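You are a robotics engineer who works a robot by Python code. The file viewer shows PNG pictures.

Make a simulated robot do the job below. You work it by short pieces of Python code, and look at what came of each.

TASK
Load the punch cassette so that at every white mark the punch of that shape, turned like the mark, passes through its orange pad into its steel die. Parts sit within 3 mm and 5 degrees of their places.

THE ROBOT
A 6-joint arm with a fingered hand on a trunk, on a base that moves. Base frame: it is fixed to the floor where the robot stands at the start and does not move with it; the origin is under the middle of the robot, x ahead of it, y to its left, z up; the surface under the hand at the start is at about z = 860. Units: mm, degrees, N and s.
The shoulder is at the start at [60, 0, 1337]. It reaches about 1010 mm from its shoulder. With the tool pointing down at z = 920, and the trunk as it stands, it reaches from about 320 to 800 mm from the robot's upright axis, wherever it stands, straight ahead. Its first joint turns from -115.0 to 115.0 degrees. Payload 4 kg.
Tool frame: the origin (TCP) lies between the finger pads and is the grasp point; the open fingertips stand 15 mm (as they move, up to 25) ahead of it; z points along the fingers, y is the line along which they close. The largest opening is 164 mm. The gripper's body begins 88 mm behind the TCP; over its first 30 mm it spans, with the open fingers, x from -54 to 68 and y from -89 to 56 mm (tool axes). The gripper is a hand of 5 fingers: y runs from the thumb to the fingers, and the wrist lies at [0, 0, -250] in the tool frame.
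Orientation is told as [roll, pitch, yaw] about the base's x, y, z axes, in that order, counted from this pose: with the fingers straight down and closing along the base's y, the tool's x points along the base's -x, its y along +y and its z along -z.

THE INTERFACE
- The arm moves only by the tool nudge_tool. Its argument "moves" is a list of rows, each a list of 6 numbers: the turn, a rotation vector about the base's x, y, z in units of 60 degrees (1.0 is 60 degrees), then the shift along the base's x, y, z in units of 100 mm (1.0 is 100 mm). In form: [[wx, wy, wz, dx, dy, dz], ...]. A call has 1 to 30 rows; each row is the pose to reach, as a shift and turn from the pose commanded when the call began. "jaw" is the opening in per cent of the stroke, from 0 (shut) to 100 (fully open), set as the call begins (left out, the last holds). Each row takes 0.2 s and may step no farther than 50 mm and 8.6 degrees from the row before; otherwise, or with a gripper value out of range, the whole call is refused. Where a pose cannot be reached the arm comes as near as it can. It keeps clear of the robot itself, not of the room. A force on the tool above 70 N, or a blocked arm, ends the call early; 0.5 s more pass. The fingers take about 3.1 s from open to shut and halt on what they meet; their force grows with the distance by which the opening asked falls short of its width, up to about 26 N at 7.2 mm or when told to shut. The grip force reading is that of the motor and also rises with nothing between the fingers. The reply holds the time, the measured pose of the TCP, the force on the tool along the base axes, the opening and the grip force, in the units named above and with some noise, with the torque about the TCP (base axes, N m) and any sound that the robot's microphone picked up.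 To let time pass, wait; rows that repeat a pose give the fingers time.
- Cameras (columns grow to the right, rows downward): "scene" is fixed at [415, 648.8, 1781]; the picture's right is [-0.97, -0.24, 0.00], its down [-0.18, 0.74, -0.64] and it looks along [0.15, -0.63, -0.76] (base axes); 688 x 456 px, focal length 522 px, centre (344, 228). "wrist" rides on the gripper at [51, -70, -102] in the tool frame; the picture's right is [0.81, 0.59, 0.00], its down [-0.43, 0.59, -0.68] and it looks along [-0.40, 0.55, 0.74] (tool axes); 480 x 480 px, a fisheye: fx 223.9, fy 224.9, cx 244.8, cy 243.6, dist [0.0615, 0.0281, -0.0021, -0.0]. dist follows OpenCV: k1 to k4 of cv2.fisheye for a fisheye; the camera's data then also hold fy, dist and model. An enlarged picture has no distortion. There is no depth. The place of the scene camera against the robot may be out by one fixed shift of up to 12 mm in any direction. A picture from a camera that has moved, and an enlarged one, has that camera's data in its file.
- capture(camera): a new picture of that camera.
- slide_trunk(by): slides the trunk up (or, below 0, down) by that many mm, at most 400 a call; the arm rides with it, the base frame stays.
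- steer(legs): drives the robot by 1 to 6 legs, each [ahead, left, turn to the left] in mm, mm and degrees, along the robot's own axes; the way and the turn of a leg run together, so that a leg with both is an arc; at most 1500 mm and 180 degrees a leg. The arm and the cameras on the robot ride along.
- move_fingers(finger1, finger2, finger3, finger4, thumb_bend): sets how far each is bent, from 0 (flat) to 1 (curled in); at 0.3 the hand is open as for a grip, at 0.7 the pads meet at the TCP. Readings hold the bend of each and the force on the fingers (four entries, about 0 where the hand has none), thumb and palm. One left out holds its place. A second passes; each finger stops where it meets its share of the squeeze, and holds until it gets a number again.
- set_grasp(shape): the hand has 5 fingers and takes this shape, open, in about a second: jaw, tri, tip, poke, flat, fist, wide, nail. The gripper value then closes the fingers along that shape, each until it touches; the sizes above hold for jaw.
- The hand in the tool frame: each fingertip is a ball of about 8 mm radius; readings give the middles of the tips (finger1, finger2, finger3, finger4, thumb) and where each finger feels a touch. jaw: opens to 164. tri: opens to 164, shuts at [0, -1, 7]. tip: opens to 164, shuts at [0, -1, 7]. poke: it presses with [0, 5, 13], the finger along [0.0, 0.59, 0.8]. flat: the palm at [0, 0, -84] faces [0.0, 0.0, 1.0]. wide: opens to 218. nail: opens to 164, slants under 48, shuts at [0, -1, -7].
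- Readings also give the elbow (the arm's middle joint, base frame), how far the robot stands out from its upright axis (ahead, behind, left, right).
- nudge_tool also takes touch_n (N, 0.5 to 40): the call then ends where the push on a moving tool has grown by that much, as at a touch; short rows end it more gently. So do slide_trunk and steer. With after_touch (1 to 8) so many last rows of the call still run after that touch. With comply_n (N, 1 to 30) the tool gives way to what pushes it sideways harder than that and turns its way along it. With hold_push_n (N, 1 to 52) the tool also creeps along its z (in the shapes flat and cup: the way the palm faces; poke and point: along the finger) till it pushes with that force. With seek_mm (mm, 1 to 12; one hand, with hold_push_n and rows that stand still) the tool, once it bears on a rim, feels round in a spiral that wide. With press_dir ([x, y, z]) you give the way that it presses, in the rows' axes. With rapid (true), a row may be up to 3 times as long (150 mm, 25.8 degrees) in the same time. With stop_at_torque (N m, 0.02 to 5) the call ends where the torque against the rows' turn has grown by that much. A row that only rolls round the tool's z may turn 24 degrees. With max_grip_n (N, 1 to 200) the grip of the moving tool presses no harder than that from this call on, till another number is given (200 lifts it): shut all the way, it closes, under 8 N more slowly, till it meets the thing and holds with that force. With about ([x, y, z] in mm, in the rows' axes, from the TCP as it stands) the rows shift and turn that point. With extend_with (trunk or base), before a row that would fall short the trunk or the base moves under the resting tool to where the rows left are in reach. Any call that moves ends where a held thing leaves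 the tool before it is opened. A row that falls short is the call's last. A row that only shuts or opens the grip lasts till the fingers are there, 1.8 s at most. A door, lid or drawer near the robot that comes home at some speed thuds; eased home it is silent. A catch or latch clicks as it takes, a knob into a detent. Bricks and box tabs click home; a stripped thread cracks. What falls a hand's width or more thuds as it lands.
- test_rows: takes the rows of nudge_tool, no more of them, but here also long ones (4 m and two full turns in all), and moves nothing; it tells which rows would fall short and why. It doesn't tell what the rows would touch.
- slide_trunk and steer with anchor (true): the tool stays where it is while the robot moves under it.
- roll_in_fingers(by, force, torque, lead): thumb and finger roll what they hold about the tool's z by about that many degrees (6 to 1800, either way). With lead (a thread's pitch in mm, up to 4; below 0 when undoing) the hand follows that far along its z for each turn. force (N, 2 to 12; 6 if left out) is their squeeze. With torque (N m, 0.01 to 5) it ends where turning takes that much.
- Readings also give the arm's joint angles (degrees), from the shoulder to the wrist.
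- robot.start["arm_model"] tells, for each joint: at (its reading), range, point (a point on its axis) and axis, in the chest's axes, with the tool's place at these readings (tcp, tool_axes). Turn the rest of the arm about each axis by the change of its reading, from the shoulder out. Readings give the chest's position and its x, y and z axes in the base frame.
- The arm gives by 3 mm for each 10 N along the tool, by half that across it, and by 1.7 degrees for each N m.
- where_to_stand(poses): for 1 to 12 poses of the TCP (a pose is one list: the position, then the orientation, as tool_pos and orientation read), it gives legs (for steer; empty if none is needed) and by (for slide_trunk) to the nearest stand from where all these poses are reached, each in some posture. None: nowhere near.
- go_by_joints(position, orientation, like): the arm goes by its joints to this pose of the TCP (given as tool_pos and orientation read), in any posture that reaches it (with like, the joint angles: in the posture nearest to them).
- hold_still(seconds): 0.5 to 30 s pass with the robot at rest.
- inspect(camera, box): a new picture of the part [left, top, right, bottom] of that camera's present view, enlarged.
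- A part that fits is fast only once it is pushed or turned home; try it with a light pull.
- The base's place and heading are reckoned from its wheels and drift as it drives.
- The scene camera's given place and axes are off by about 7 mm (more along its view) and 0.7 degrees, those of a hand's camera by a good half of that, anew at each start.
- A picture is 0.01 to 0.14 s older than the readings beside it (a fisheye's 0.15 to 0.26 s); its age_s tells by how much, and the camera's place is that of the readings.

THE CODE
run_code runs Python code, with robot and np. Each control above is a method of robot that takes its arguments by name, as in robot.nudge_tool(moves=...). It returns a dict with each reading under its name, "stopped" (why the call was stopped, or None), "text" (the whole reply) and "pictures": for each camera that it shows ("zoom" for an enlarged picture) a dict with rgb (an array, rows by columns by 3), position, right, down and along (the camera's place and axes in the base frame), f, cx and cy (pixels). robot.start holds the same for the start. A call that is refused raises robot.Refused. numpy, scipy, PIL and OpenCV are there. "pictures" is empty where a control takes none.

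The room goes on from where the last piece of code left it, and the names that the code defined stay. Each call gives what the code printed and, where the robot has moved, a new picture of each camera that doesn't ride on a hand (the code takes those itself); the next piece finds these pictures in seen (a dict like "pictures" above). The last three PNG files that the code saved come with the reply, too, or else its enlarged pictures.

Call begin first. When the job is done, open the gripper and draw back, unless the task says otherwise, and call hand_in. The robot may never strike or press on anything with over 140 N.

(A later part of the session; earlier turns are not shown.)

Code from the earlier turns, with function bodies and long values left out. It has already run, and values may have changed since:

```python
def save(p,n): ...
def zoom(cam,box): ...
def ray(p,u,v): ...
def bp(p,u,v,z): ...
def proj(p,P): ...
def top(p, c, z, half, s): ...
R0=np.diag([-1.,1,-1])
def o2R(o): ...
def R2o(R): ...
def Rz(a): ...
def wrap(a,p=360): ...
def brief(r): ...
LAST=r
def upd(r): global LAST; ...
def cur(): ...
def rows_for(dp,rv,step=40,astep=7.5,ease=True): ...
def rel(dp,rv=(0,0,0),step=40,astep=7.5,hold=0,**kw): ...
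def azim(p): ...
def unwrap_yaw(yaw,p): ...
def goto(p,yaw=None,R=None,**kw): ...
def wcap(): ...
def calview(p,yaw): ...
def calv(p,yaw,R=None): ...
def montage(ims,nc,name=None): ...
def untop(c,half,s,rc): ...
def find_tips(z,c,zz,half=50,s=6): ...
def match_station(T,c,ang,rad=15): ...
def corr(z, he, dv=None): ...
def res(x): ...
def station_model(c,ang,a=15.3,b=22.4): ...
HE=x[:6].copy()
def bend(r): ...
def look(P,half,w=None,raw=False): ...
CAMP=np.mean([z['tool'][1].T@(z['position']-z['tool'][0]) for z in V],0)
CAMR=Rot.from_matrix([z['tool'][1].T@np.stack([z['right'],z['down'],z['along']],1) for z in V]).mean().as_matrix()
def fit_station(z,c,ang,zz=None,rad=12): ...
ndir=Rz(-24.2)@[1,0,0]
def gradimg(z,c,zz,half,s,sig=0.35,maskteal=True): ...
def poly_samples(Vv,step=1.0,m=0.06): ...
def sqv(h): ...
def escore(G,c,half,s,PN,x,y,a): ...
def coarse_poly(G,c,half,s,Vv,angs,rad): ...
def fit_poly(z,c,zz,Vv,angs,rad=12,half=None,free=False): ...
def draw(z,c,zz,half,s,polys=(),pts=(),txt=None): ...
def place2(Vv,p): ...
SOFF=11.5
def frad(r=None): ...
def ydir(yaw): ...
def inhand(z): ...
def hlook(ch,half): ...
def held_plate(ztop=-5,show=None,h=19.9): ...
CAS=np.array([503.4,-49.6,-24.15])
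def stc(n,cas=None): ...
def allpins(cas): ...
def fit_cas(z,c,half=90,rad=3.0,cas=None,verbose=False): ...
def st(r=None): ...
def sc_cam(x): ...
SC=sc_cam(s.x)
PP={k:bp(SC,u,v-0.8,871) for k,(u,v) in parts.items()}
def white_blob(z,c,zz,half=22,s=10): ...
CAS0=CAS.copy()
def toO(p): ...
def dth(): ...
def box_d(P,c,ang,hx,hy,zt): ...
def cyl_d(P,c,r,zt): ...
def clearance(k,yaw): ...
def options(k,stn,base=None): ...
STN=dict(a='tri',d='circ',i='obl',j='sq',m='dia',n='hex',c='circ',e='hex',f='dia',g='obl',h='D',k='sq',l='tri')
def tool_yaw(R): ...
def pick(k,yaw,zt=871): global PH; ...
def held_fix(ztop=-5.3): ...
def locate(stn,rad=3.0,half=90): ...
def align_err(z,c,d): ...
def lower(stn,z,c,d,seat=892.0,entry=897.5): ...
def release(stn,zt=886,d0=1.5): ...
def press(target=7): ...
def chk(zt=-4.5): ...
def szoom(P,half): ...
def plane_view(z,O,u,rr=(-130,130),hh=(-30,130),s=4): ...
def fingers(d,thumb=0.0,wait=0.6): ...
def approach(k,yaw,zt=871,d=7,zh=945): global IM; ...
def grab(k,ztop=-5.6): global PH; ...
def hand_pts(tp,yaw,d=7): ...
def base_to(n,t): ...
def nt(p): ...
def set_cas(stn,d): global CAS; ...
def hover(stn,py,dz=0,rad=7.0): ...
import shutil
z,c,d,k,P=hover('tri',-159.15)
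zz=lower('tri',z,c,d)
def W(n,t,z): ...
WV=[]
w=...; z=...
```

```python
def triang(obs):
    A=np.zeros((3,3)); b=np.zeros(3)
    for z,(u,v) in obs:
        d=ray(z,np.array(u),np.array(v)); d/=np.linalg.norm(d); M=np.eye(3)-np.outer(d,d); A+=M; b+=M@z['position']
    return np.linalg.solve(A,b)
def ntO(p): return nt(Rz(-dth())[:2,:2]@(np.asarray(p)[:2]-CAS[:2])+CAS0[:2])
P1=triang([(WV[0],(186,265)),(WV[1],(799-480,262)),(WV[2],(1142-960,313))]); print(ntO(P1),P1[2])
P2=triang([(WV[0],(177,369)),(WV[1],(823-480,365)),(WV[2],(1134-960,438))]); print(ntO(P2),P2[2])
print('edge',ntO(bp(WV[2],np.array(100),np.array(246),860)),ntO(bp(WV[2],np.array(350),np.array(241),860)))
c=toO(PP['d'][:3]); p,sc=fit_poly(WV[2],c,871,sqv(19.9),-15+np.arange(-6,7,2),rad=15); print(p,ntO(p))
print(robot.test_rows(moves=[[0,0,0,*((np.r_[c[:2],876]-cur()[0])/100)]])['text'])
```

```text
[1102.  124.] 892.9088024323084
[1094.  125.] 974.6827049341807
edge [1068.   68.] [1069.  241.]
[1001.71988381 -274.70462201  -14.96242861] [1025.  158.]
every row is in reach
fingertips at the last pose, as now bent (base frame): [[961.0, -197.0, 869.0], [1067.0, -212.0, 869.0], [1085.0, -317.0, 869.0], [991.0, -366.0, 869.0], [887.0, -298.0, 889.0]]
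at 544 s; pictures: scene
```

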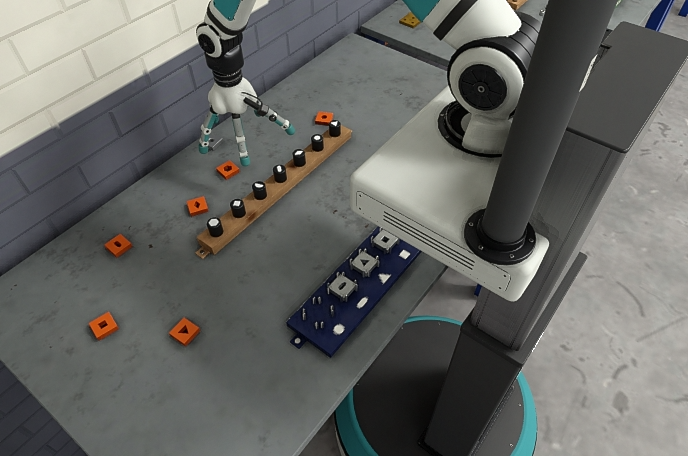

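```python
PP['d']=np.r_[Rz(-dth())[:2,:2]@(p[:2]-CAS[:2])+CAS0[:2],871,p[2]-dth()]
dd=[6,7,3,7]; yaw=PP['d'][3]-45
fingers(dd,wait=1.5)
tp=np.r_[p[:2],0]-SOFF*ydir(yaw)
goto(np.r_[tp[:2],955]-35*ndir,yaw)
r=goto(np.r_[tp[:2],955],yaw,step=3,touch_n=3); st(); assert not r['stopped']
approach('d',yaw,d=dd); grab('d')
rel(-120*ndir,step=20)
```

```text
pos [991.1, -280.6, 955.3] F [0.3, 0.4, 0.8] M [-0.01, 0.04, -0.02] ff [0.0, 0.0, 0.0, 0.0, 0.0] 
seen [1003.3 -275.6  -15. ] expected [1001.7 -274.7] -15.0 0.56
STOP: stopped in row 3: the force on the tool changed by as much as was asked; the commanded pose now lies on the row's line, as far along as the tool got
goto off by [-0.   1.  27.6]
Traceback (most recent call last):
  File "code53", line 8, in <module>
    approach('d',yaw,d=dd); grab('d')
    ~~~~~~~~^^^^^^^^^^^^^^
  File "code41", line 20, in approach
    r=goto([tp[0],tp[1],897],yaw,step=4,touch_n=4); assert not r['stopped']
                                                           ^^^^^^^^^^^^^^^^
AssertionError
at 555 s; pictures: scene, a.png
```

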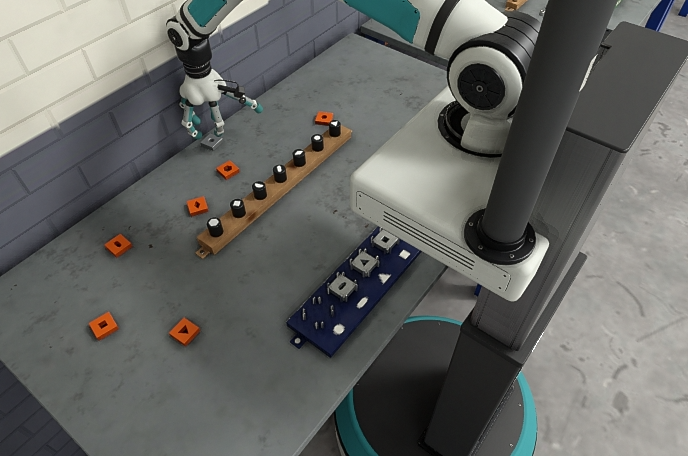

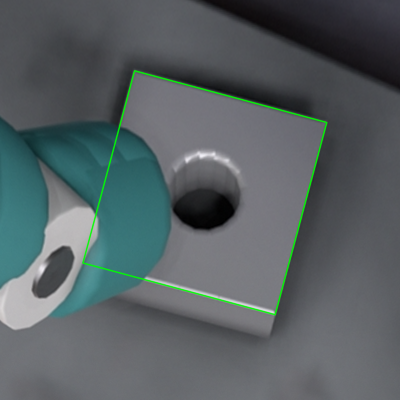

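```python
print(LAST['text'])
r=upd(robot.hold_still(seconds=1)); st()
save(zoom('scene',[140,0,300,170]),'a.png'); save(wcap(),'b.png')
```

```text
time: 554.7
tool_pos: [993.3, -280.3, 924.6]
orientation: [0.0, -0.5, -59.5]
ft_force: [-0.9, 2.0, 0.5]
moment: [-0.05, -0.08, 0.09]
opening: 99.7
grasp_force: 1.1
shape: fingers
bend: [0.59, 0.52, 0.53, 0.59, 0.0]
finger forces: [0.0, 0.0, 1.9, 0.0, 0.1, 0.0]
fingertips: [[28.5, -9.3, 7.2], [26.6, 36.7, 7.0], [-26.2, 34.2, 8.1], [-29.6, -10.2, 7.0], [-0.4, -118.5, -13.5]]
touch: [-, -, [-46.4, 58.4, -42.4], -, -]
joint angles: [-2.7, 70.3, 0.0, 61.9, -0.2, 47.2, -51.3]
elbow: [684.9, -164.9, 1420.7]
joints allow a turn about the tool's z of: [220.0, -120.0]
trunk travel left (down, up): [-865.0, 125.0]
robot x, y, heading: [310.9, -13.6, -23.7]
stands out: [812.0, 337.0, 321.0, 308.0]
chest position: [311.3, -12.7, 1337.0]
chest axes: [[0.9147, -0.4041, -0.0021], [0.4041, 0.9147, -0.0011], [0.0024, 0.0001, 1.0]]
stopped in row 3: the force on the tool changed by as much as was asked; the commanded pose now lies on the row's line, as far along as the tool got
pos [992.7, -280.9, 925.3] F [-2.77, 0.59, 0.16] M [-0.09, -0.18, 0.1] ff [0.0, 0.0, 5.3, 0.0, 0.0]
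at 556 s; pictures: scene, a.png, b.png
```

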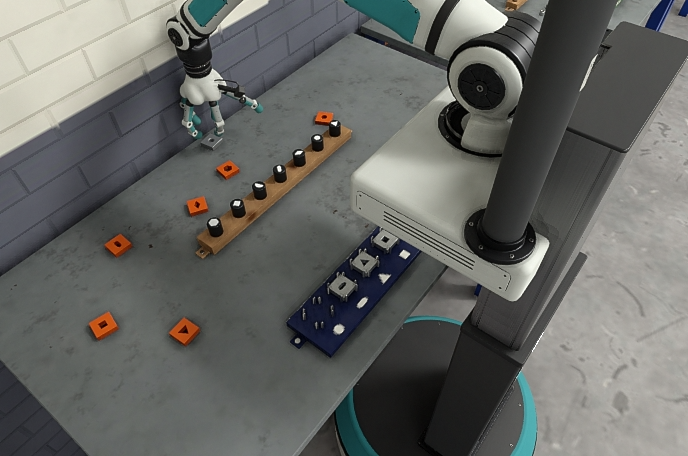

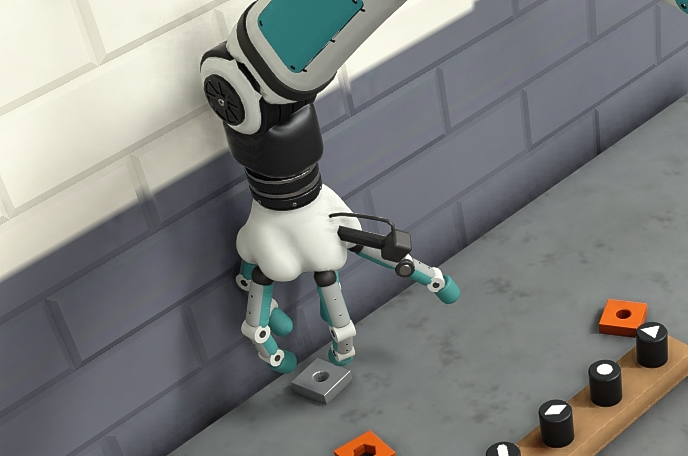

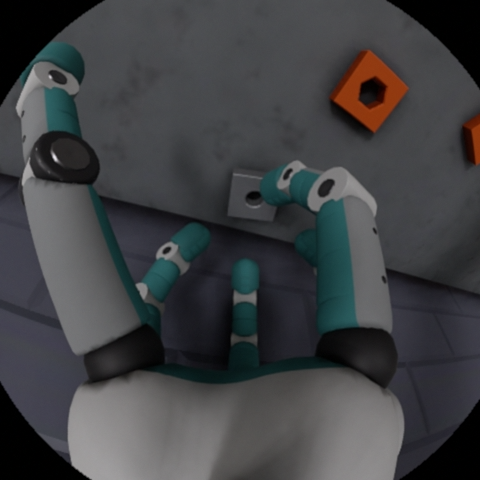

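```python
u=Rz(-15)@[1,0,0]
rel(-9*u,step=3); fingers([6,7,11,7],wait=1.5); st(); print(frad())
r=rel([0,0,895-cur()[0][2]],step=3,touch_n=4); st(); assert not r['stopped']
z=look(np.r_[p[:2],871],45); p2,sc=fit_poly(z,p,871,sqv(19.9),-15+np.arange(-4,5,2),rad=6)
pos,R=z['tool']; print('plate in hand frame',(R0@R.T@(np.r_[p2[:2],871]-pos)).round(1),np.array(LAST['fingertips'])[:4])
r=rel([0,0,-24],step=1.2,touch_n=3); st()
assert r['tool_pos'][2]<879
rel([0,0,1.5],hold=1)
r=rel(-20*u,step=2,touch_n=6); st()
rel(3*u); rel([0,0,60],step=6); st()
c=np.r_[p[:2],871]-17*u
z=look(c,55); p2,sc=fit_poly(z,c,871,sqv(19.9),-15+np.arange(-16,17,2),rad=20); print(p2,sc,ntO(p2))
save(draw(z,c,871,50,5,[place2(sqv(19.9),p2)]),'a.png')
```

```text
pos [985.7, -280.5, 926.1] F [-0.12, 0.0, -0.12] M [0.0, 0.01, 0.0] ff [0.1, 0.0, 0.0, 0.1, 0.0] 
(array([30. , 45.3, 48.8, 31.3]), array([7.2, 7. , 6.5, 7. ]))
pos [984.9, -279.3, 894.1] F [-0.3, 0.2, -0.6] M [0.0, 0.02, -0.02] ff [0.1, 0.0, 0.0, 0.0, 0.0] 
plate in hand frame [  4.1  18.8 -23.1] [[ 28.5  -9.3   7.2]
 [ 26.6  36.7   7. ]
 [-28.9  39.3   6.5]
 [-29.6 -10.2   7. ]]
STOP: stopped in row 18: the force on the tool changed by as much as was asked; the commanded pose now lies on the row's line, as far along as the tool got
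pos [985.7, -280.5, 876.3] F [-0.4, 0.2, 1.6] M [0.01, -0.04, -0.01] ff [0.0, 0.0, 1.1, 0.0, 0.0] STOP
pos [965.5, -274.0, 878.1] F [0.0, -0.3, -0.5] M [0.01, 0.01, 0.01] ff [0.0, 0.0, 0.4, 0.0, 0.1] 
pos [968.6, -274.8, 938.3] F [-0.3, 0.0, 0.2] M [0.04, 0.04, 0.04] ff [0.1, 0.0, 0.0, 0.1, 0.0] 
[ 988.48174955 -271.52438852  -19.01691989] 0.5312169523561416 [1011.  156.]
at 573 s; pictures: scene, a.png
```

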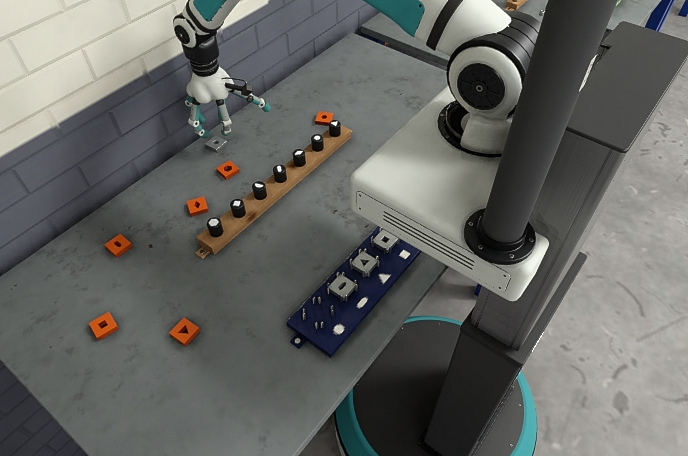

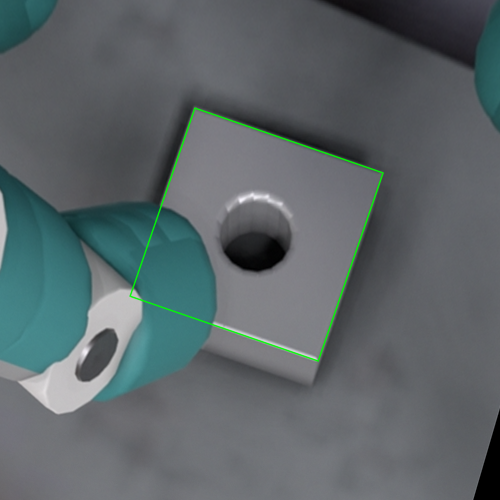

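```python
PP['d']=np.r_[Rz(-dth())[:2,:2]@(p2[:2]-CAS[:2])+CAS0[:2],871,p2[2]-dth()]
approach('d',PP['d'][3]-45,d=[6,7,5,7]); grab('d'); shutil.copy('a.png','c.png')
rel(-100*ndir,step=20)
base_to(120,140)
z,c,d,k,P=hover('circ',-69.15); print(align_err(z,c,d))
```

```text
seen [ 988.9 -269.9  -19.4] expected [ 988.5 -271.5] -19.0 0.57
fine [ 987.2 -270.9  -19.2] 0.71 corr [-0.4  0.8] [ 0.  -0.1 -0.1]
STOP: stopped in row 18: the force on the tool changed by as much as was asked; the commanded pose now lies on the row's line, as far along as the tool got
pos [978.2, -274.9, 876.4] F [-0.3, -1.0, 0.8] M [0.0, -0.01, 0.03] ff [0.0, 0.2, 0.3, 0.1, 0.1] STOP
pos [977.1, -275.0, 876.9] F [-0.23, -0.09, 0.01] M [-0.03, -0.02, -0.03] ff [0.0, 0.1, 0.0, 0.1, 0.0] 
(array([30.6, 44.5, 43.1, 31.3]), array([6.1, 5.9, 6.4, 6.7]))
pos [977.1, -275.0, 876.9] F [0.27, -0.08, 0.13] M [-0.01, -0.01, 0.01] ff [0.0, 0.0, 0.0, 0.0, 0.1] 
(array([18.6, 35. , 34.5, 18.6]), array([7.3, 7.1, 6.3, 7.3])) [7.2, 3.6, 3.6, 5.2, 0.0, 0.0] touch z [10.1, 6.7, 7.0, 7.4, None]
in hand [-0.09 12.02 -5.6  45.44] 0.35
pos [977.2, -274.7, 879.3] F [0.09, -0.06, -1.29] M [0.01, 0.03, 0.01] ff [5.0, 3.6, 3.3, 5.1, 0.1] 
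lifted [-0.24 11.85 -5.6  45.18] 0.35 touch z [8.1, 7.7, 7.1, 6.4, None]
pos [978.0, -273.0, 952.3] F [-0.2, 0.1, -1.3] M [0.0, 0.02, -0.01] ff [5.0, 3.7, 3.4, 5.0, 0.0] 
base [163.6, 79.7, -23.7] stop None ff [4.8, 3.7, 3.5, 5.0]
pos [587.5, 148.0, 923.7] F [0.07, -0.2, -1.4] M [0.01, 0.02, -0.01] ff [4.8, 3.7, 3.4, 4.9, 0.1] 
in hand now [-1.03 11.3  -5.6  44.99] 0.23 at grasp [-0.09 12.02 -5.6  45.44]
pins [-0.91 -2.33  0.24 -0.36] 6 0.1
CAS [505.3  -51.8  -23.96]
(array([-1.57568879,  0.59400065]), np.float64(-0.37529130888138695), np.float64(908.0795528920758))
at 603 s; pictures: scene, c.png, a.png
```

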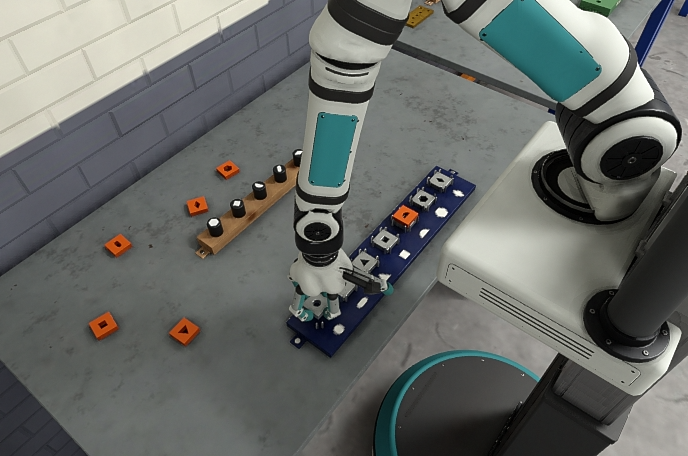

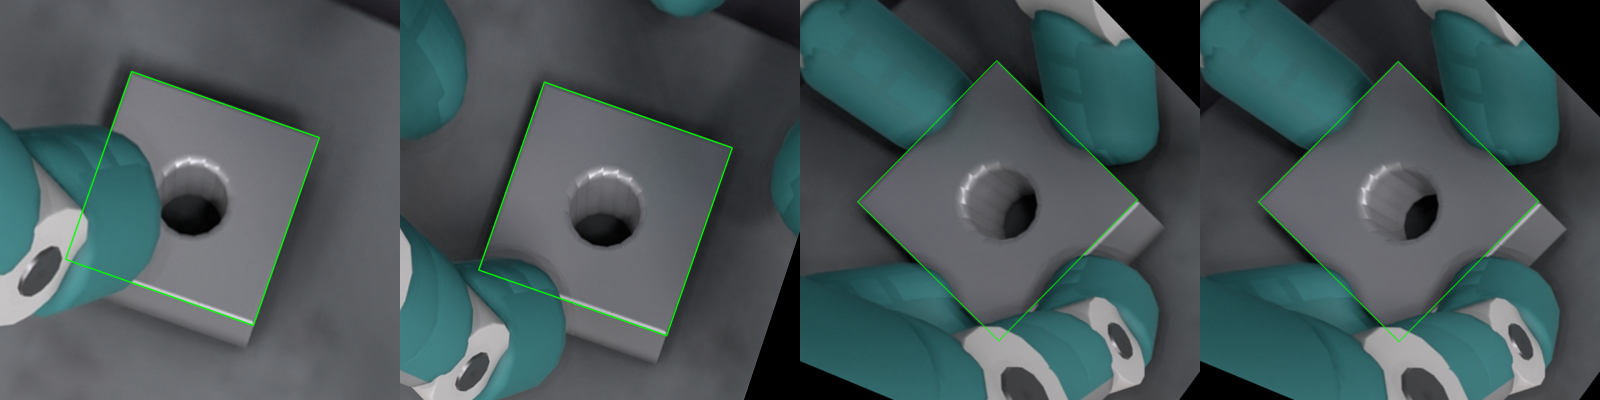

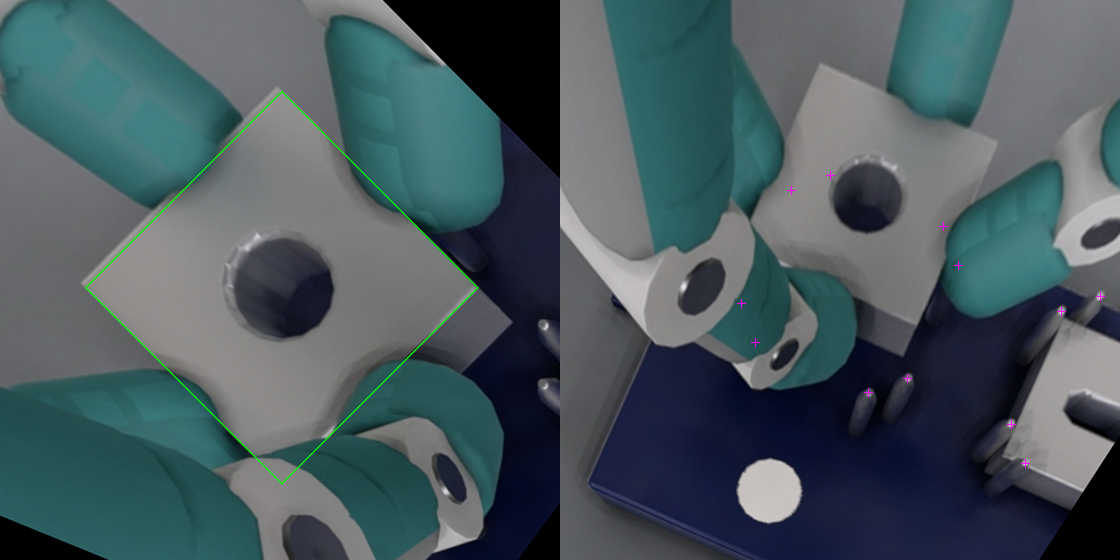

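```python
PH=np.array([-0.5,11.9,-5.6,44.8])
zz=lower('circ',z,c,d)
if zz<895: release('circ',zt=887,d0=1.0)
```

```text
err [-0.67 -0.48] 0.42 898.8 6
STOP: stopped in row 21: the force on the tool changed by as much as was asked; the commanded pose now lies on the row's line, as far along as the tool got
pos [584.6, 148.2, 892.2] F [-1.1, -0.68, -0.47] M [0.01, 0.02, -0.04] ff [3.4, 3.2, 3.0, 3.7, 0.0] 
pos [584.9, 148.5, 892.5] F [0.15, 0.37, 0.37] M [0.0, 0.01, -0.03] ff [0.1, 0.0, 0.0, 0.2, 0.0] 
seated: offset [-0.47  0.32] top z 888.6 turn 0.36 10
at 616 s; pictures: scene, b.png
```

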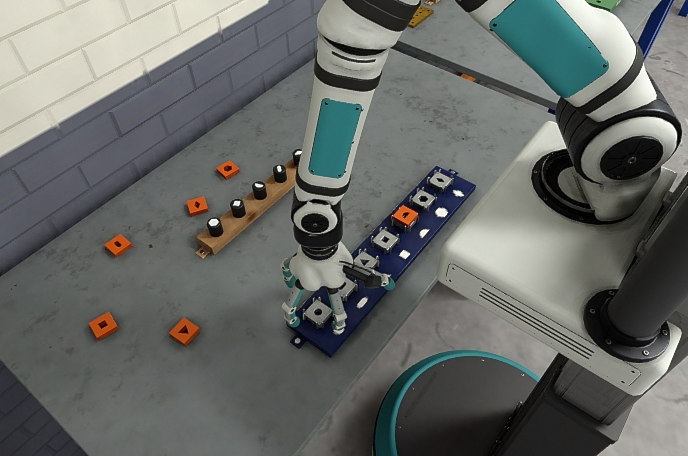

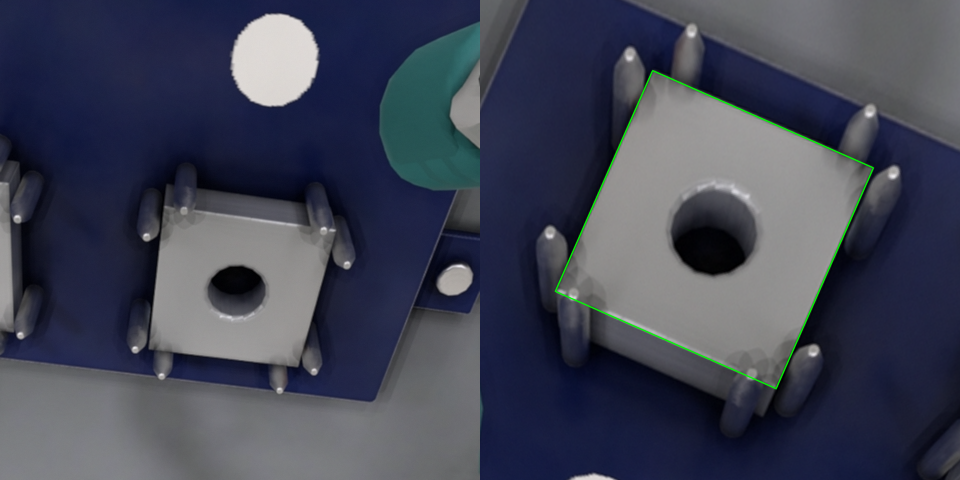

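```python
def fetch(k,yaw,py,d=7,back=None):
    global z,c,dd_,PH
    approach(k,yaw,d=d); grab(k); shutil.copy('a.png','c.png')
    if back: base_to(*back)
    z,c,dd_,kk,P=hover(STN[k],py); print(align_err(z,c,dd_))
    assert np.linalg.norm(P[:2]-PH[:2])<1.5 and abs(P[3]-PH[3])<2.5
    PH=(P+PH)/2+[0,0.4,0,0]
def put_pad(k):
    zz=lower(STN[k],z,c,dd_,seat=904)
    assert zz<906.8
    release(STN[k],zt=899)
fetch('l',25,-159.15)
```

```text
seen [834.9 241.4 -19.6] expected [838.6 242. ] -19.8 0.52
fine [835.7 243.3 -19.9] 0.63 corr [1.  2.1] [ 0.1  0.2 -0.2]
STOP: stopped in row 19: the force on the tool changed by as much as was asked; the commanded pose now lies on the row's line, as far along as the tool got
pos [839.6, 233.3, 875.6] F [0.3, 0.0, 1.0] M [0.01, -0.02, 0.01] ff [0.3, 0.0, 0.2, 0.6, 0.0] STOP
pos [839.5, 233.8, 876.3] F [0.06, 0.22, -0.13] M [0.02, 0.0, 0.0] ff [0.0, 0.1, 0.0, 0.0, 0.0] 
(array([29.6, 44.8, 45.2, 30.9]), array([6.8, 7.6, 5.7, 5.5]))
pos [839.5, 233.8, 876.3] F [-0.02, -0.1, 0.23] M [-0.03, -0.02, -0.01] ff [0.1, 0.0, 0.0, 0.0, 0.0] 
(array([18.3, 33.9, 34.6, 20.1]), array([6.9, 6.2, 7. , 6.7])) [5.3, 3.1, 3.7, 4.3, 0.1, 0.0] touch z [7.0, 5.2, 6.2, 7.1, None]
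in hand [ 0.1  11.35 -5.6  46.52] 0.4
pos [839.8, 235.4, 880.3] F [-0.09, 0.06, -0.38] M [-0.01, 0.02, 0.01] ff [5.1, 3.0, 3.6, 4.2, 0.0] 
lifted [ 1.000e-02  1.112e+01 -5.600e+00  4.644e+01] 0.39 touch z [6.8, 6.3, 7.0, 7.1, None]
pos [840.2, 234.8, 951.5] F [-0.3, 0.2, -0.3] M [-0.03, -0.01, 0.0] ff [5.0, 3.0, 3.6, 4.2, 0.0] 
pos [529.6, 27.2, 922.2] F [0.19, -0.26, -0.31] M [-0.02, 0.03, 0.01] ff [4.8, 2.9, 3.7, 4.2, 0.0] 
in hand now [ 0.43 11.08 -5.6  46.79] 0.41 at grasp [ 0.1  11.35 -5.6  46.52]
pins [ 0.45  1.6  -0.18 -0.13] 13 0.19
CAS [505.53 -50.11 -24.14]
(array([1.31540777, 1.54522478]), np.float64(-1.8896035612373794), np.float64(905.843425533954))
at 650 s; pictures: scene, c.png, a.png
```

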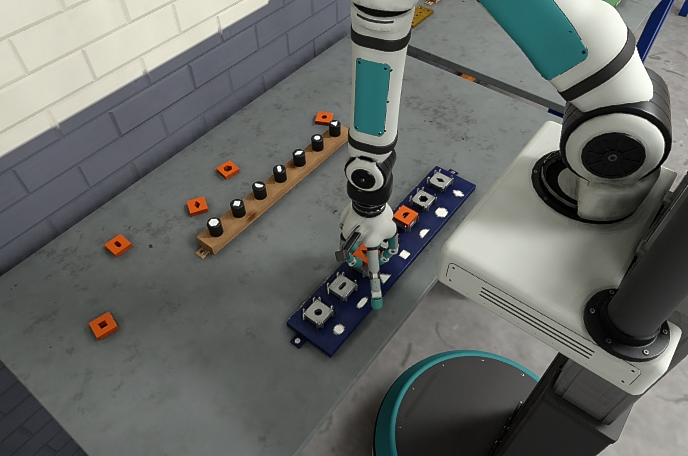

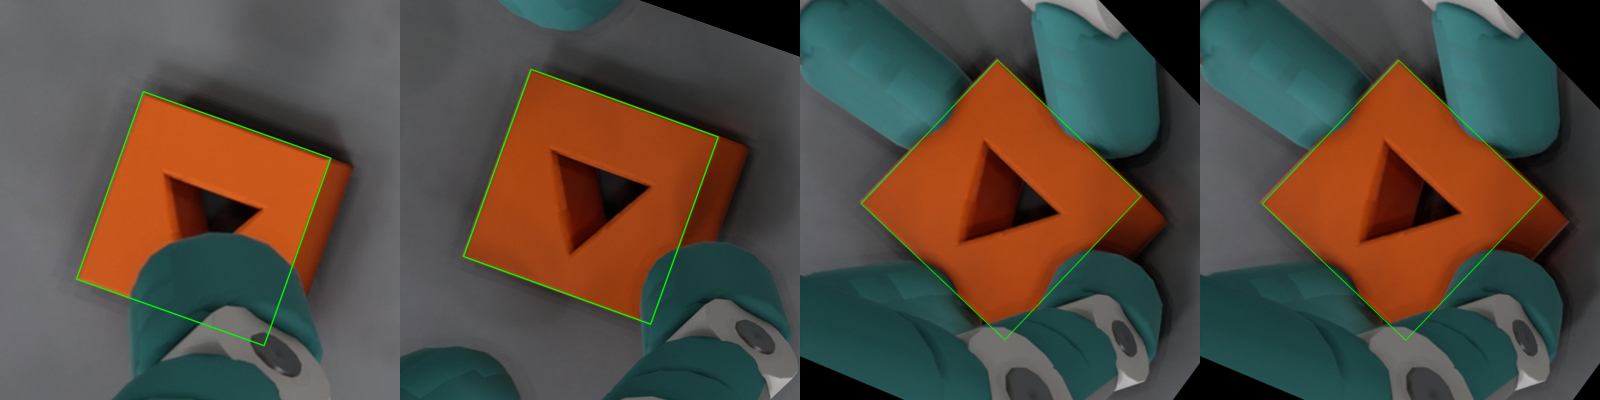

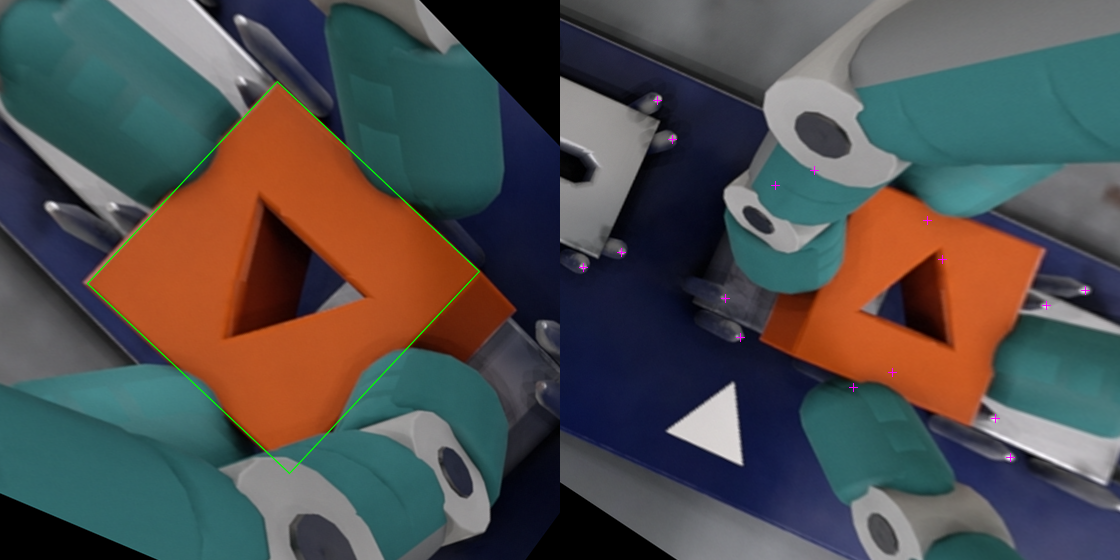

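```python
put_pad('l')
rel([0,0,960-cur()[0][2]])
base_to(150,300)
print([tuple(float(v) for v in o) for o in options('k','sq')[:3]])
fetch('k',-82.5,-69.15,back=(110,200))
```

```text
err [0.23 0.  ] -0.16 899.9 13
STOP: stopped in row 11: the force on the tool changed by as much as was asked; the commanded pose now lies on the row's line, as far along as the tool got
pos [532.7, 28.1, 905.2] F [1.25, 0.01, 0.78] M [-0.01, -0.03, -0.03] ff [5.4, 3.5, 3.8, 4.0, 0.1] 
pos [532.4, 28.1, 905.0] F [-0.3, -0.04, -0.28] M [0.0, 0.01, -0.01] ff [0.0, 0.0, 0.0, 0.0, 0.1] 
seated: offset [-0.18  0.43] top z 900.2 turn 0.05 15
base [260.3, 212.6, -23.7] stop None ff [0.0, 0.1, 0.1, 0.1]
[(25.0, -82.5, -69.15, 3.0, 42.0), (25.0, -172.5, -159.15, 87.0, 48.0), (25.0, 7.5, 20.85, 93.0, 132.0)]
seen [993.4 268.7 -37.1] expected [998.5 268.2] -37.4 0.49
fine [990.8 268.7 -37. ] 0.63 corr [-1.7  0.7] [-0.1 -0.3  0.1]
STOP: stopped in row 18: the force on the tool changed by as much as was asked; the commanded pose now lies on the row's line, as far along as the tool got
pos [979.4, 267.4, 875.4] F [0.1, -0.5, 1.6] M [0.01, 0.0, -0.03] ff [0.6, 0.0, 0.5, 0.3, 0.0] STOP
STOP: stopped in row 2: the held thing left the tool; the commanded pose is now the measured one
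pos [980.3, 268.4, 876.0] F [0.1, -0.12, 0.43] M [0.02, -0.01, 0.0] ff [0.0, 0.0, 0.0, 0.1, 0.0] 
(array([30. , 44.1, 44.2, 29.4]), array([6.8, 6.9, 7.7, 6.2]))
pos [980.3, 268.4, 876.1] F [0.06, 0.08, 0.35] M [-0.01, 0.03, 0.0] ff [0.1, 0.0, 0.0, 0.1, 0.0] 
(array([18.4, 33.6, 35.7, 21.5]), array([6. , 5.8, 7.9, 6.8])) [5.3, 3.6, 3.7, 4.3, 0.0, 0.1] touch z [5.6, 5.9, 7.1, 6.2, None]
in hand [ 0.68 11.52 -5.6  44.89] 0.38
pos [980.2, 269.1, 881.1] F [-0.04, 0.17, -0.32] M [-0.02, -0.01, -0.03] ff [5.2, 3.6, 3.7, 4.2, 0.1] 
lifted [ 0.7  11.46 -5.6  45.39] 0.34 touch z [5.4, 6.4, 7.1, 7.5, None]
pos [979.4, 268.1, 950.6] F [-0.4, 0.3, 0.5] M [-0.03, -0.02, 0.0] ff [5.2, 3.6, 3.8, 4.2, 0.0] 
base [188.9, 133.1, -23.7] stop None ff [5.2, 3.6, 3.8, 4.2]
pos [493.6, -53.8, 924.8] F [-0.18, 0.1, 0.22] M [-0.03, -0.03, 0.02] ff [5.1, 3.6, 3.8, 4.2, 0.0] 
in hand now [ 0.79 11.53 -5.6  45.17] 0.33 at grasp [ 0.68 11.52 -5.6  44.89]
pins [ 0.77 -2.86  0.24 -0.3 ] 5 0.09
CAS [506.3  -52.96 -23.89]
(array([ 2.54185107, -0.96921071]), np.float64(0.1835555769455084), np.float64(909.2113447410591))
at 695 s; pictures: scene, b.png, c.png, a.png
```

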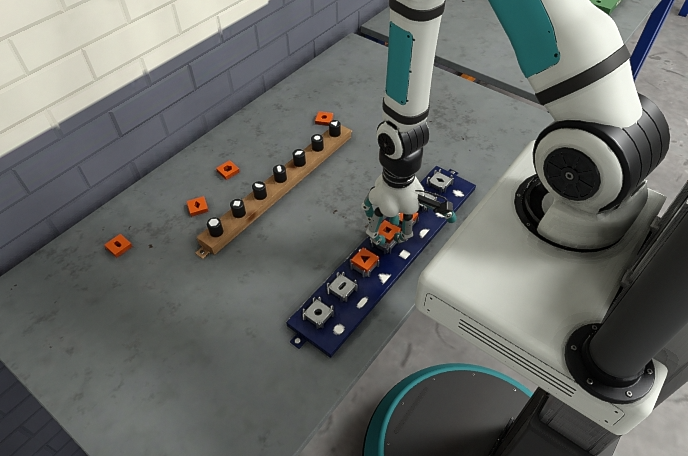

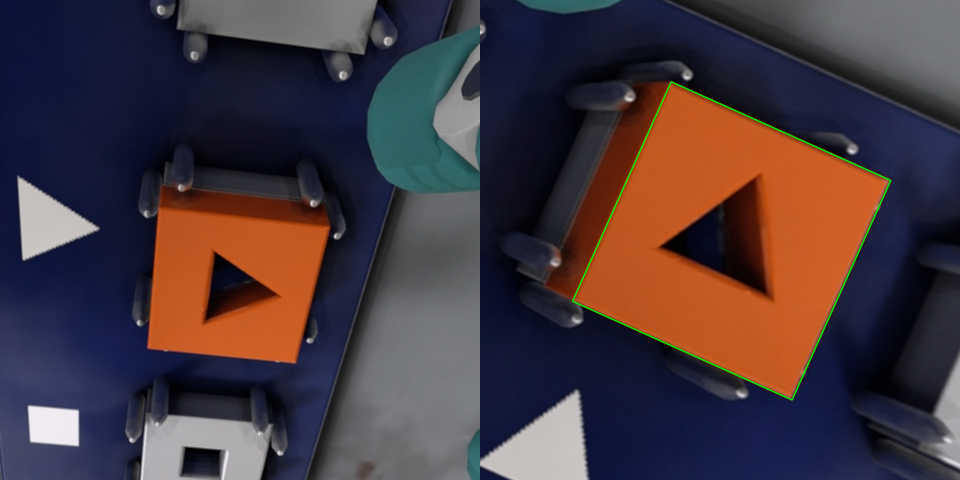

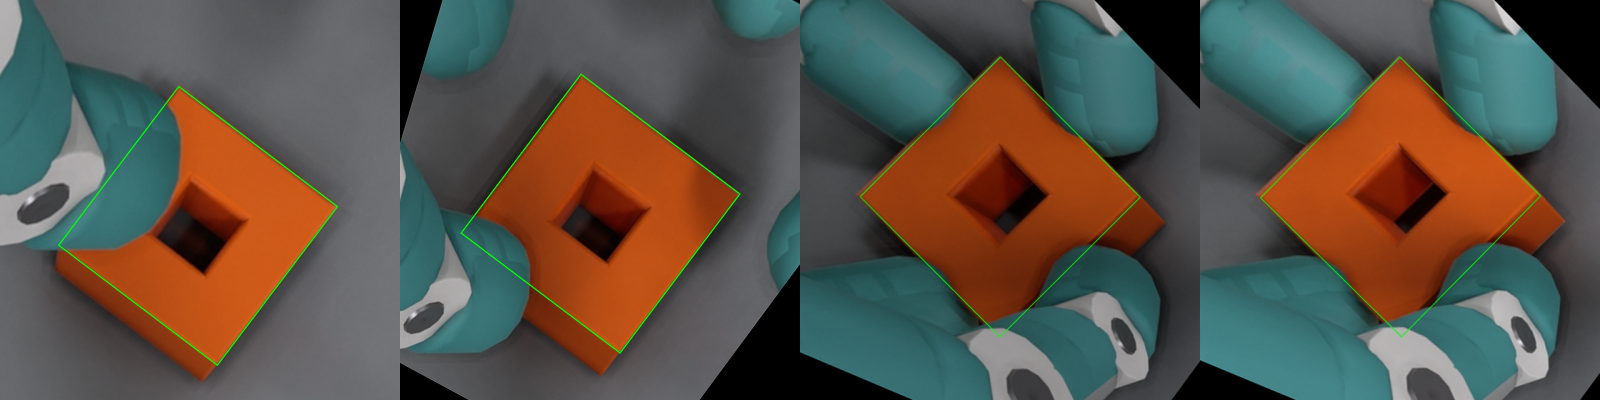

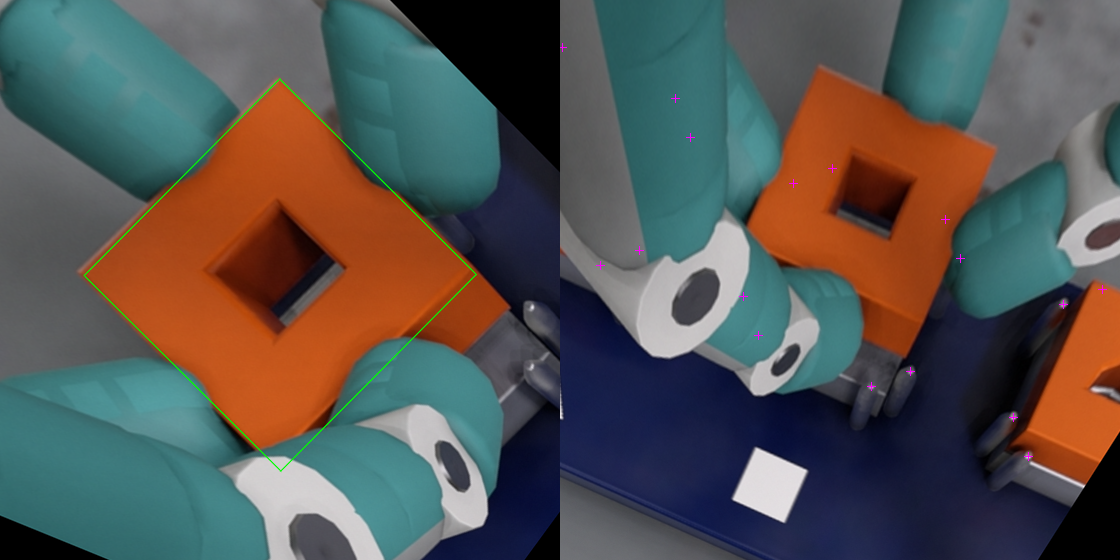

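```python
PH=np.array([1.0,12.3,-5.6,45.1])
put_pad('k')
rel([0,0,960-cur()[0][2]])
base_to(240,330)
print([tuple(float(v) for v in o) for o in options('g','obl')[:3]])
fetch('g',-72.2,-159.15,back=(110,200))
```

```text
err [-0.39  0.35] -0.01 899.7 5
STOP: stopped in row 12: the force on the tool changed by as much as was asked; the commanded pose now lies on the row's line, as far along as the tool got
pos [494.7, -54.2, 903.5] F [-0.6, 0.17, 1.32] M [-0.02, -0.04, 0.01] ff [6.0, 4.1, 3.9, 4.7, 0.1] 
pos [494.7, -54.2, 903.1] F [-0.05, -0.03, -0.12] M [-0.02, 0.0, -0.01] ff [0.1, 0.0, 0.0, 0.0, 0.0] 
seated: offset [-0.36  0.34] top z 900.6 turn -0.01 9
base [350.2, 198.8, -23.8] stop None ff [0.0, 0.0, 0.0, 0.0]
[(25.0, -72.2, -159.15, 27.0, 69.0), (25.0, -162.2, -69.15, 63.0, 21.0), (25.0, 17.8, -69.15, 117.0, 21.0)]
seen [1064.1   86.1  -26.9] expected [1070.3   83.2] -26.9 0.53
fine [1065.1   86.9  -26.9] 0.61 corr [0.2 1.6] [ 0. -0. -0.]
STOP: stopped in row 19: the force on the tool changed by as much as was asked; the commanded pose now lies on the row's line, as far along as the tool got
pos [1052.6, 84.1, 875.7] F [0.7, -0.2, -0.3] M [0.03, 0.0, -0.02] ff [0.0, 0.1, 0.0, 0.3, 0.1] STOP
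pos [1053.4, 82.6, 877.2] F [0.25, -0.1, 0.56] M [-0.01, 0.0, -0.02] ff [0.0, 0.0, 0.0, 0.0, 0.0] 
(array([31.1, 44. , 45. , 31. ]), array([7.5, 5.4, 7.1, 6.5]))
pos [1053.4, 82.5, 877.2] F [0.22, -0.33, -0.21] M [-0.01, 0.03, -0.01] ff [0.0, 0.0, 0.0, 0.0, 0.0] 
(array([20. , 34.6, 34.6, 18.6]), array([7.4, 6.9, 6.6, 7.4])) [5.4, 3.8, 3.3, 5.3, 0.0, 0.1] touch z [7.0, 5.9, 6.6, 7.4, None]
in hand [-0.72 11.43 -5.6  45.36] 0.4
pos [1053.5, 84.6, 881.6] F [0.17, 0.01, -0.18] M [-0.03, 0.0, 0.01] ff [5.5, 3.9, 3.2, 5.3, 0.0] 
lifted [-0.82 11.23 -5.6  45.36] 0.39 touch z [7.0, 6.7, 6.9, 7.1, None]
pos [1053.5, 83.3, 950.4] F [-0.3, -0.6, -0.1] M [0.04, 0.01, 0.0] ff [5.5, 3.8, 3.3, 5.3, 0.0] 
base [186.6, 136.2, -23.7] stop None ff [5.5, 3.9, 3.2, 5.2]
pos [562.5, 93.9, 922.8] F [0.31, 0.16, -0.03] M [0.01, 0.0, -0.02] ff [5.5, 3.9, 3.2, 5.3, 0.1] 
in hand now [-0.61 11.64 -5.6  45.09] 0.42 at grasp [-0.72 11.43 -5.6  45.36]
pins [-1.06  2.42 -0.11  0.07] 12 0.18
CAS [504.98 -50.42 -24.  ]
(array([-0.99327321,  0.87523071]), np.float64(-0.483799911160105), np.float64(906.1434381829837))
at 741 s; pictures: scene, b.png, c.png, a.png
```

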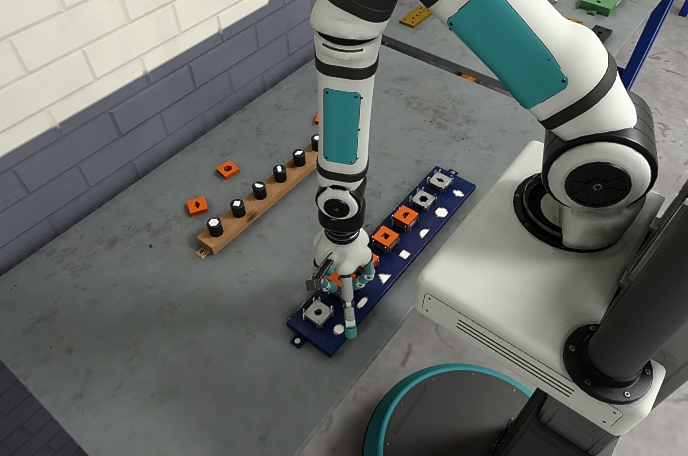

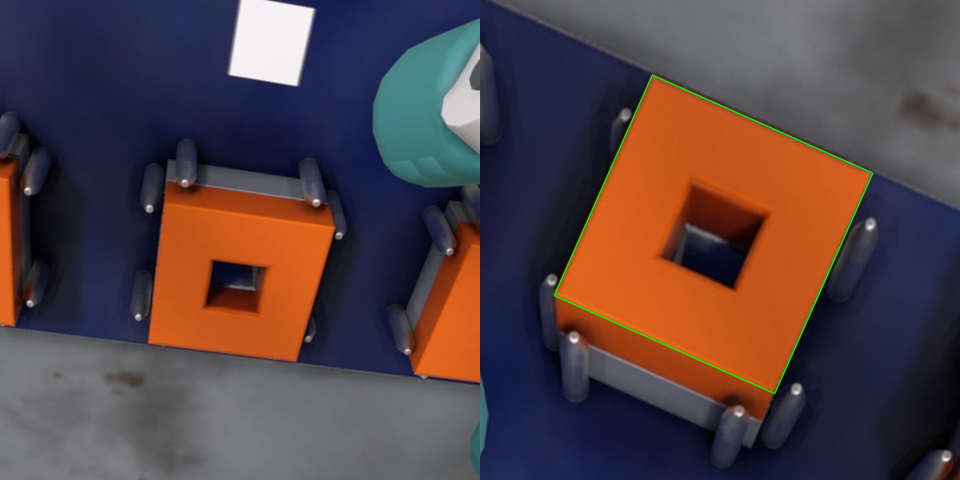

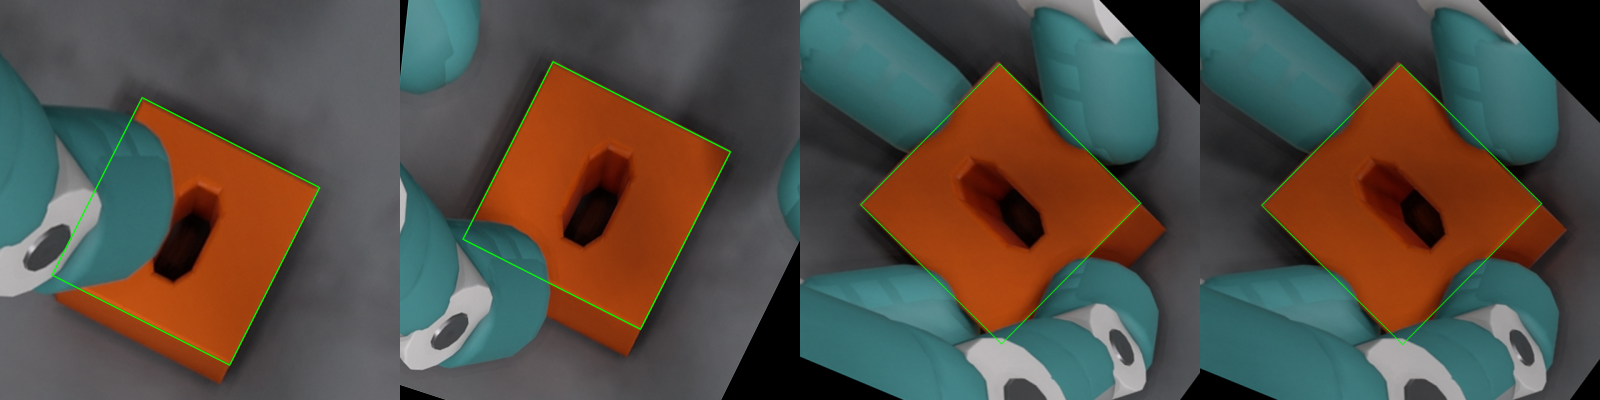

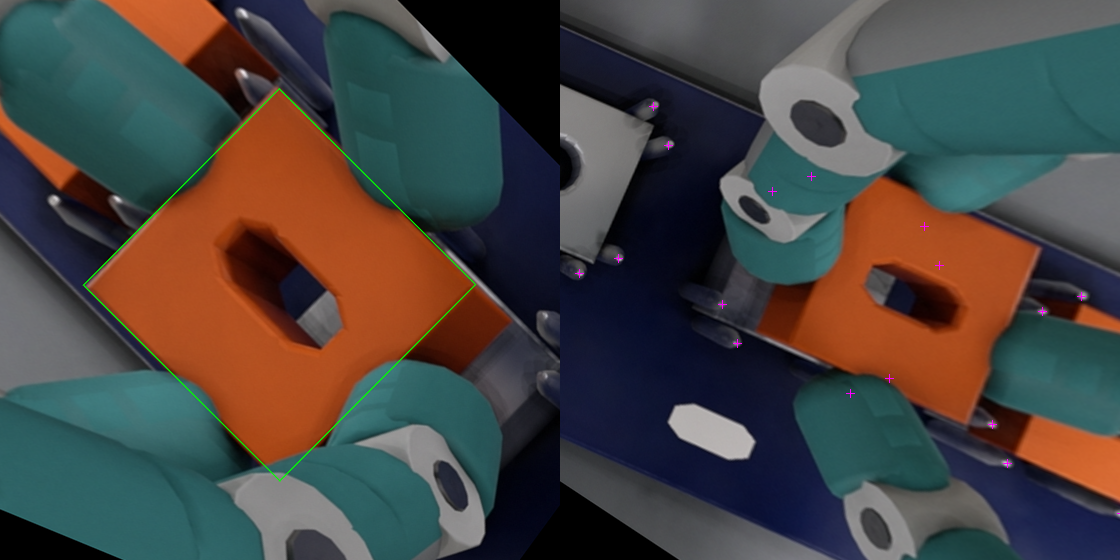

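```python
put_pad('g')
rel([0,0,960-cur()[0][2]])
base_to(210,230)
print([tuple(float(v) for v in o) for o in options('f','dia')[:3]])
fetch('f',-188.9,-159.15,back=(120,160))
```

```text
err [-0.75  1.57] 0.19 900.2 8
STOP: stopped in row 13: the force on the tool changed by as much as was asked; the commanded pose now lies on the row's line, as far along as the tool got
pos [561.2, 96.7, 904.0] F [0.03, -1.3, 1.77] M [-0.03, -0.06, 0.0] ff [5.8, 4.2, 4.3, 5.3, 0.0] 
pos [561.5, 96.9, 903.9] F [0.2, -0.14, 0.1] M [0.0, 0.04, -0.01] ff [0.0, 0.1, 0.1, 0.0, 0.0] 
seated: offset [0.09 1.27] top z 900.4 turn 0.07 15
base [286.9, 120.3, -23.9] stop None ff [0.0, 0.1, 0.0, 0.1]
[(19.7, -188.9, -159.15, 83.0, 17.0), (6.0, -8.9, -159.15, 97.0, 17.0), (-10.0, -98.9, -69.15, 7.0, 73.0)]
seen [947.1 -59.8  36.6] expected [948.6 -61.9] 36.3 0.54
fine [946.7 -57.9  36.8] 0.63 corr [-1.  -0.6] [ 0.  -0.1  0.4]
STOP: stopped in row 18: the force on the tool changed by as much as was asked; the commanded pose now lies on the row's line, as far along as the tool got
pos [950.3, -48.1, 875.8] F [-0.2, -0.1, 1.4] M [-0.08, -0.04, -0.03] ff [0.2, 0.7, 0.1, 0.1, 0.0] STOP
pos [949.2, -47.4, 876.3] F [0.31, -0.07, 0.29] M [0.0, 0.03, 0.0] ff [0.0, 0.0, 0.1, 0.0, 0.0] 
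(array([30.4, 45.1, 43.7, 30. ]), array([6. , 6.2, 5.5, 5.2]))
pos [949.3, -47.4, 876.4] F [0.27, -0.17, 0.33] M [0.0, -0.03, -0.02] ff [0.1, 0.1, 0.0, 0.0, 0.1] 
(array([20.9, 34.2, 33.5, 19.4]), array([7.7, 6.2, 5.9, 7. ])) [5.3, 3.7, 4.2, 4.9, 0.0, 0.0] touch z [8.5, 6.2, 6.3, 7.5, None]
in hand [ 0.15 11.82 -5.6  45.01] 0.48
pos [948.6, -46.5, 881.7] F [-0.01, -0.14, -0.18] M [0.03, -0.01, -0.02] ff [4.3, 3.7, 4.0, 4.8, 0.0] 
lifted [ 0.07 11.62 -5.6  44.61] 0.47 touch z [6.1, 6.1, 5.9, 6.8, None]
pos [947.9, -48.0, 949.8] F [-0.4, -0.8, 0.0] M [0.03, -0.01, -0.01] ff [4.2, 3.7, 4.0, 4.7, 0.0] 
base [178.5, 94.5, -23.7] stop None ff [4.3, 3.7, 4.0, 4.7]
pos [410.0, -242.6, 924.8] F [-0.24, -0.08, 0.03] M [-0.01, 0.02, -0.01] ff [4.1, 3.7, 3.9, 4.7, 0.0] 
in hand now [-1.000e-02  1.180e+01 -5.600e+00  4.404e+01] 0.41 at grasp [ 0.15 11.82 -5.6  45.01]
pins [ 1.91 -0.65 -0.13 -0.93] 7 0.16
CAS [507.36 -51.29 -24.14]
(array([ 1.69779083, -0.49800343]), np.float64(-0.43814656757064085), np.float64(908.4596295248792))
at 785 s; pictures: scene, b.png, c.png, a.png
```

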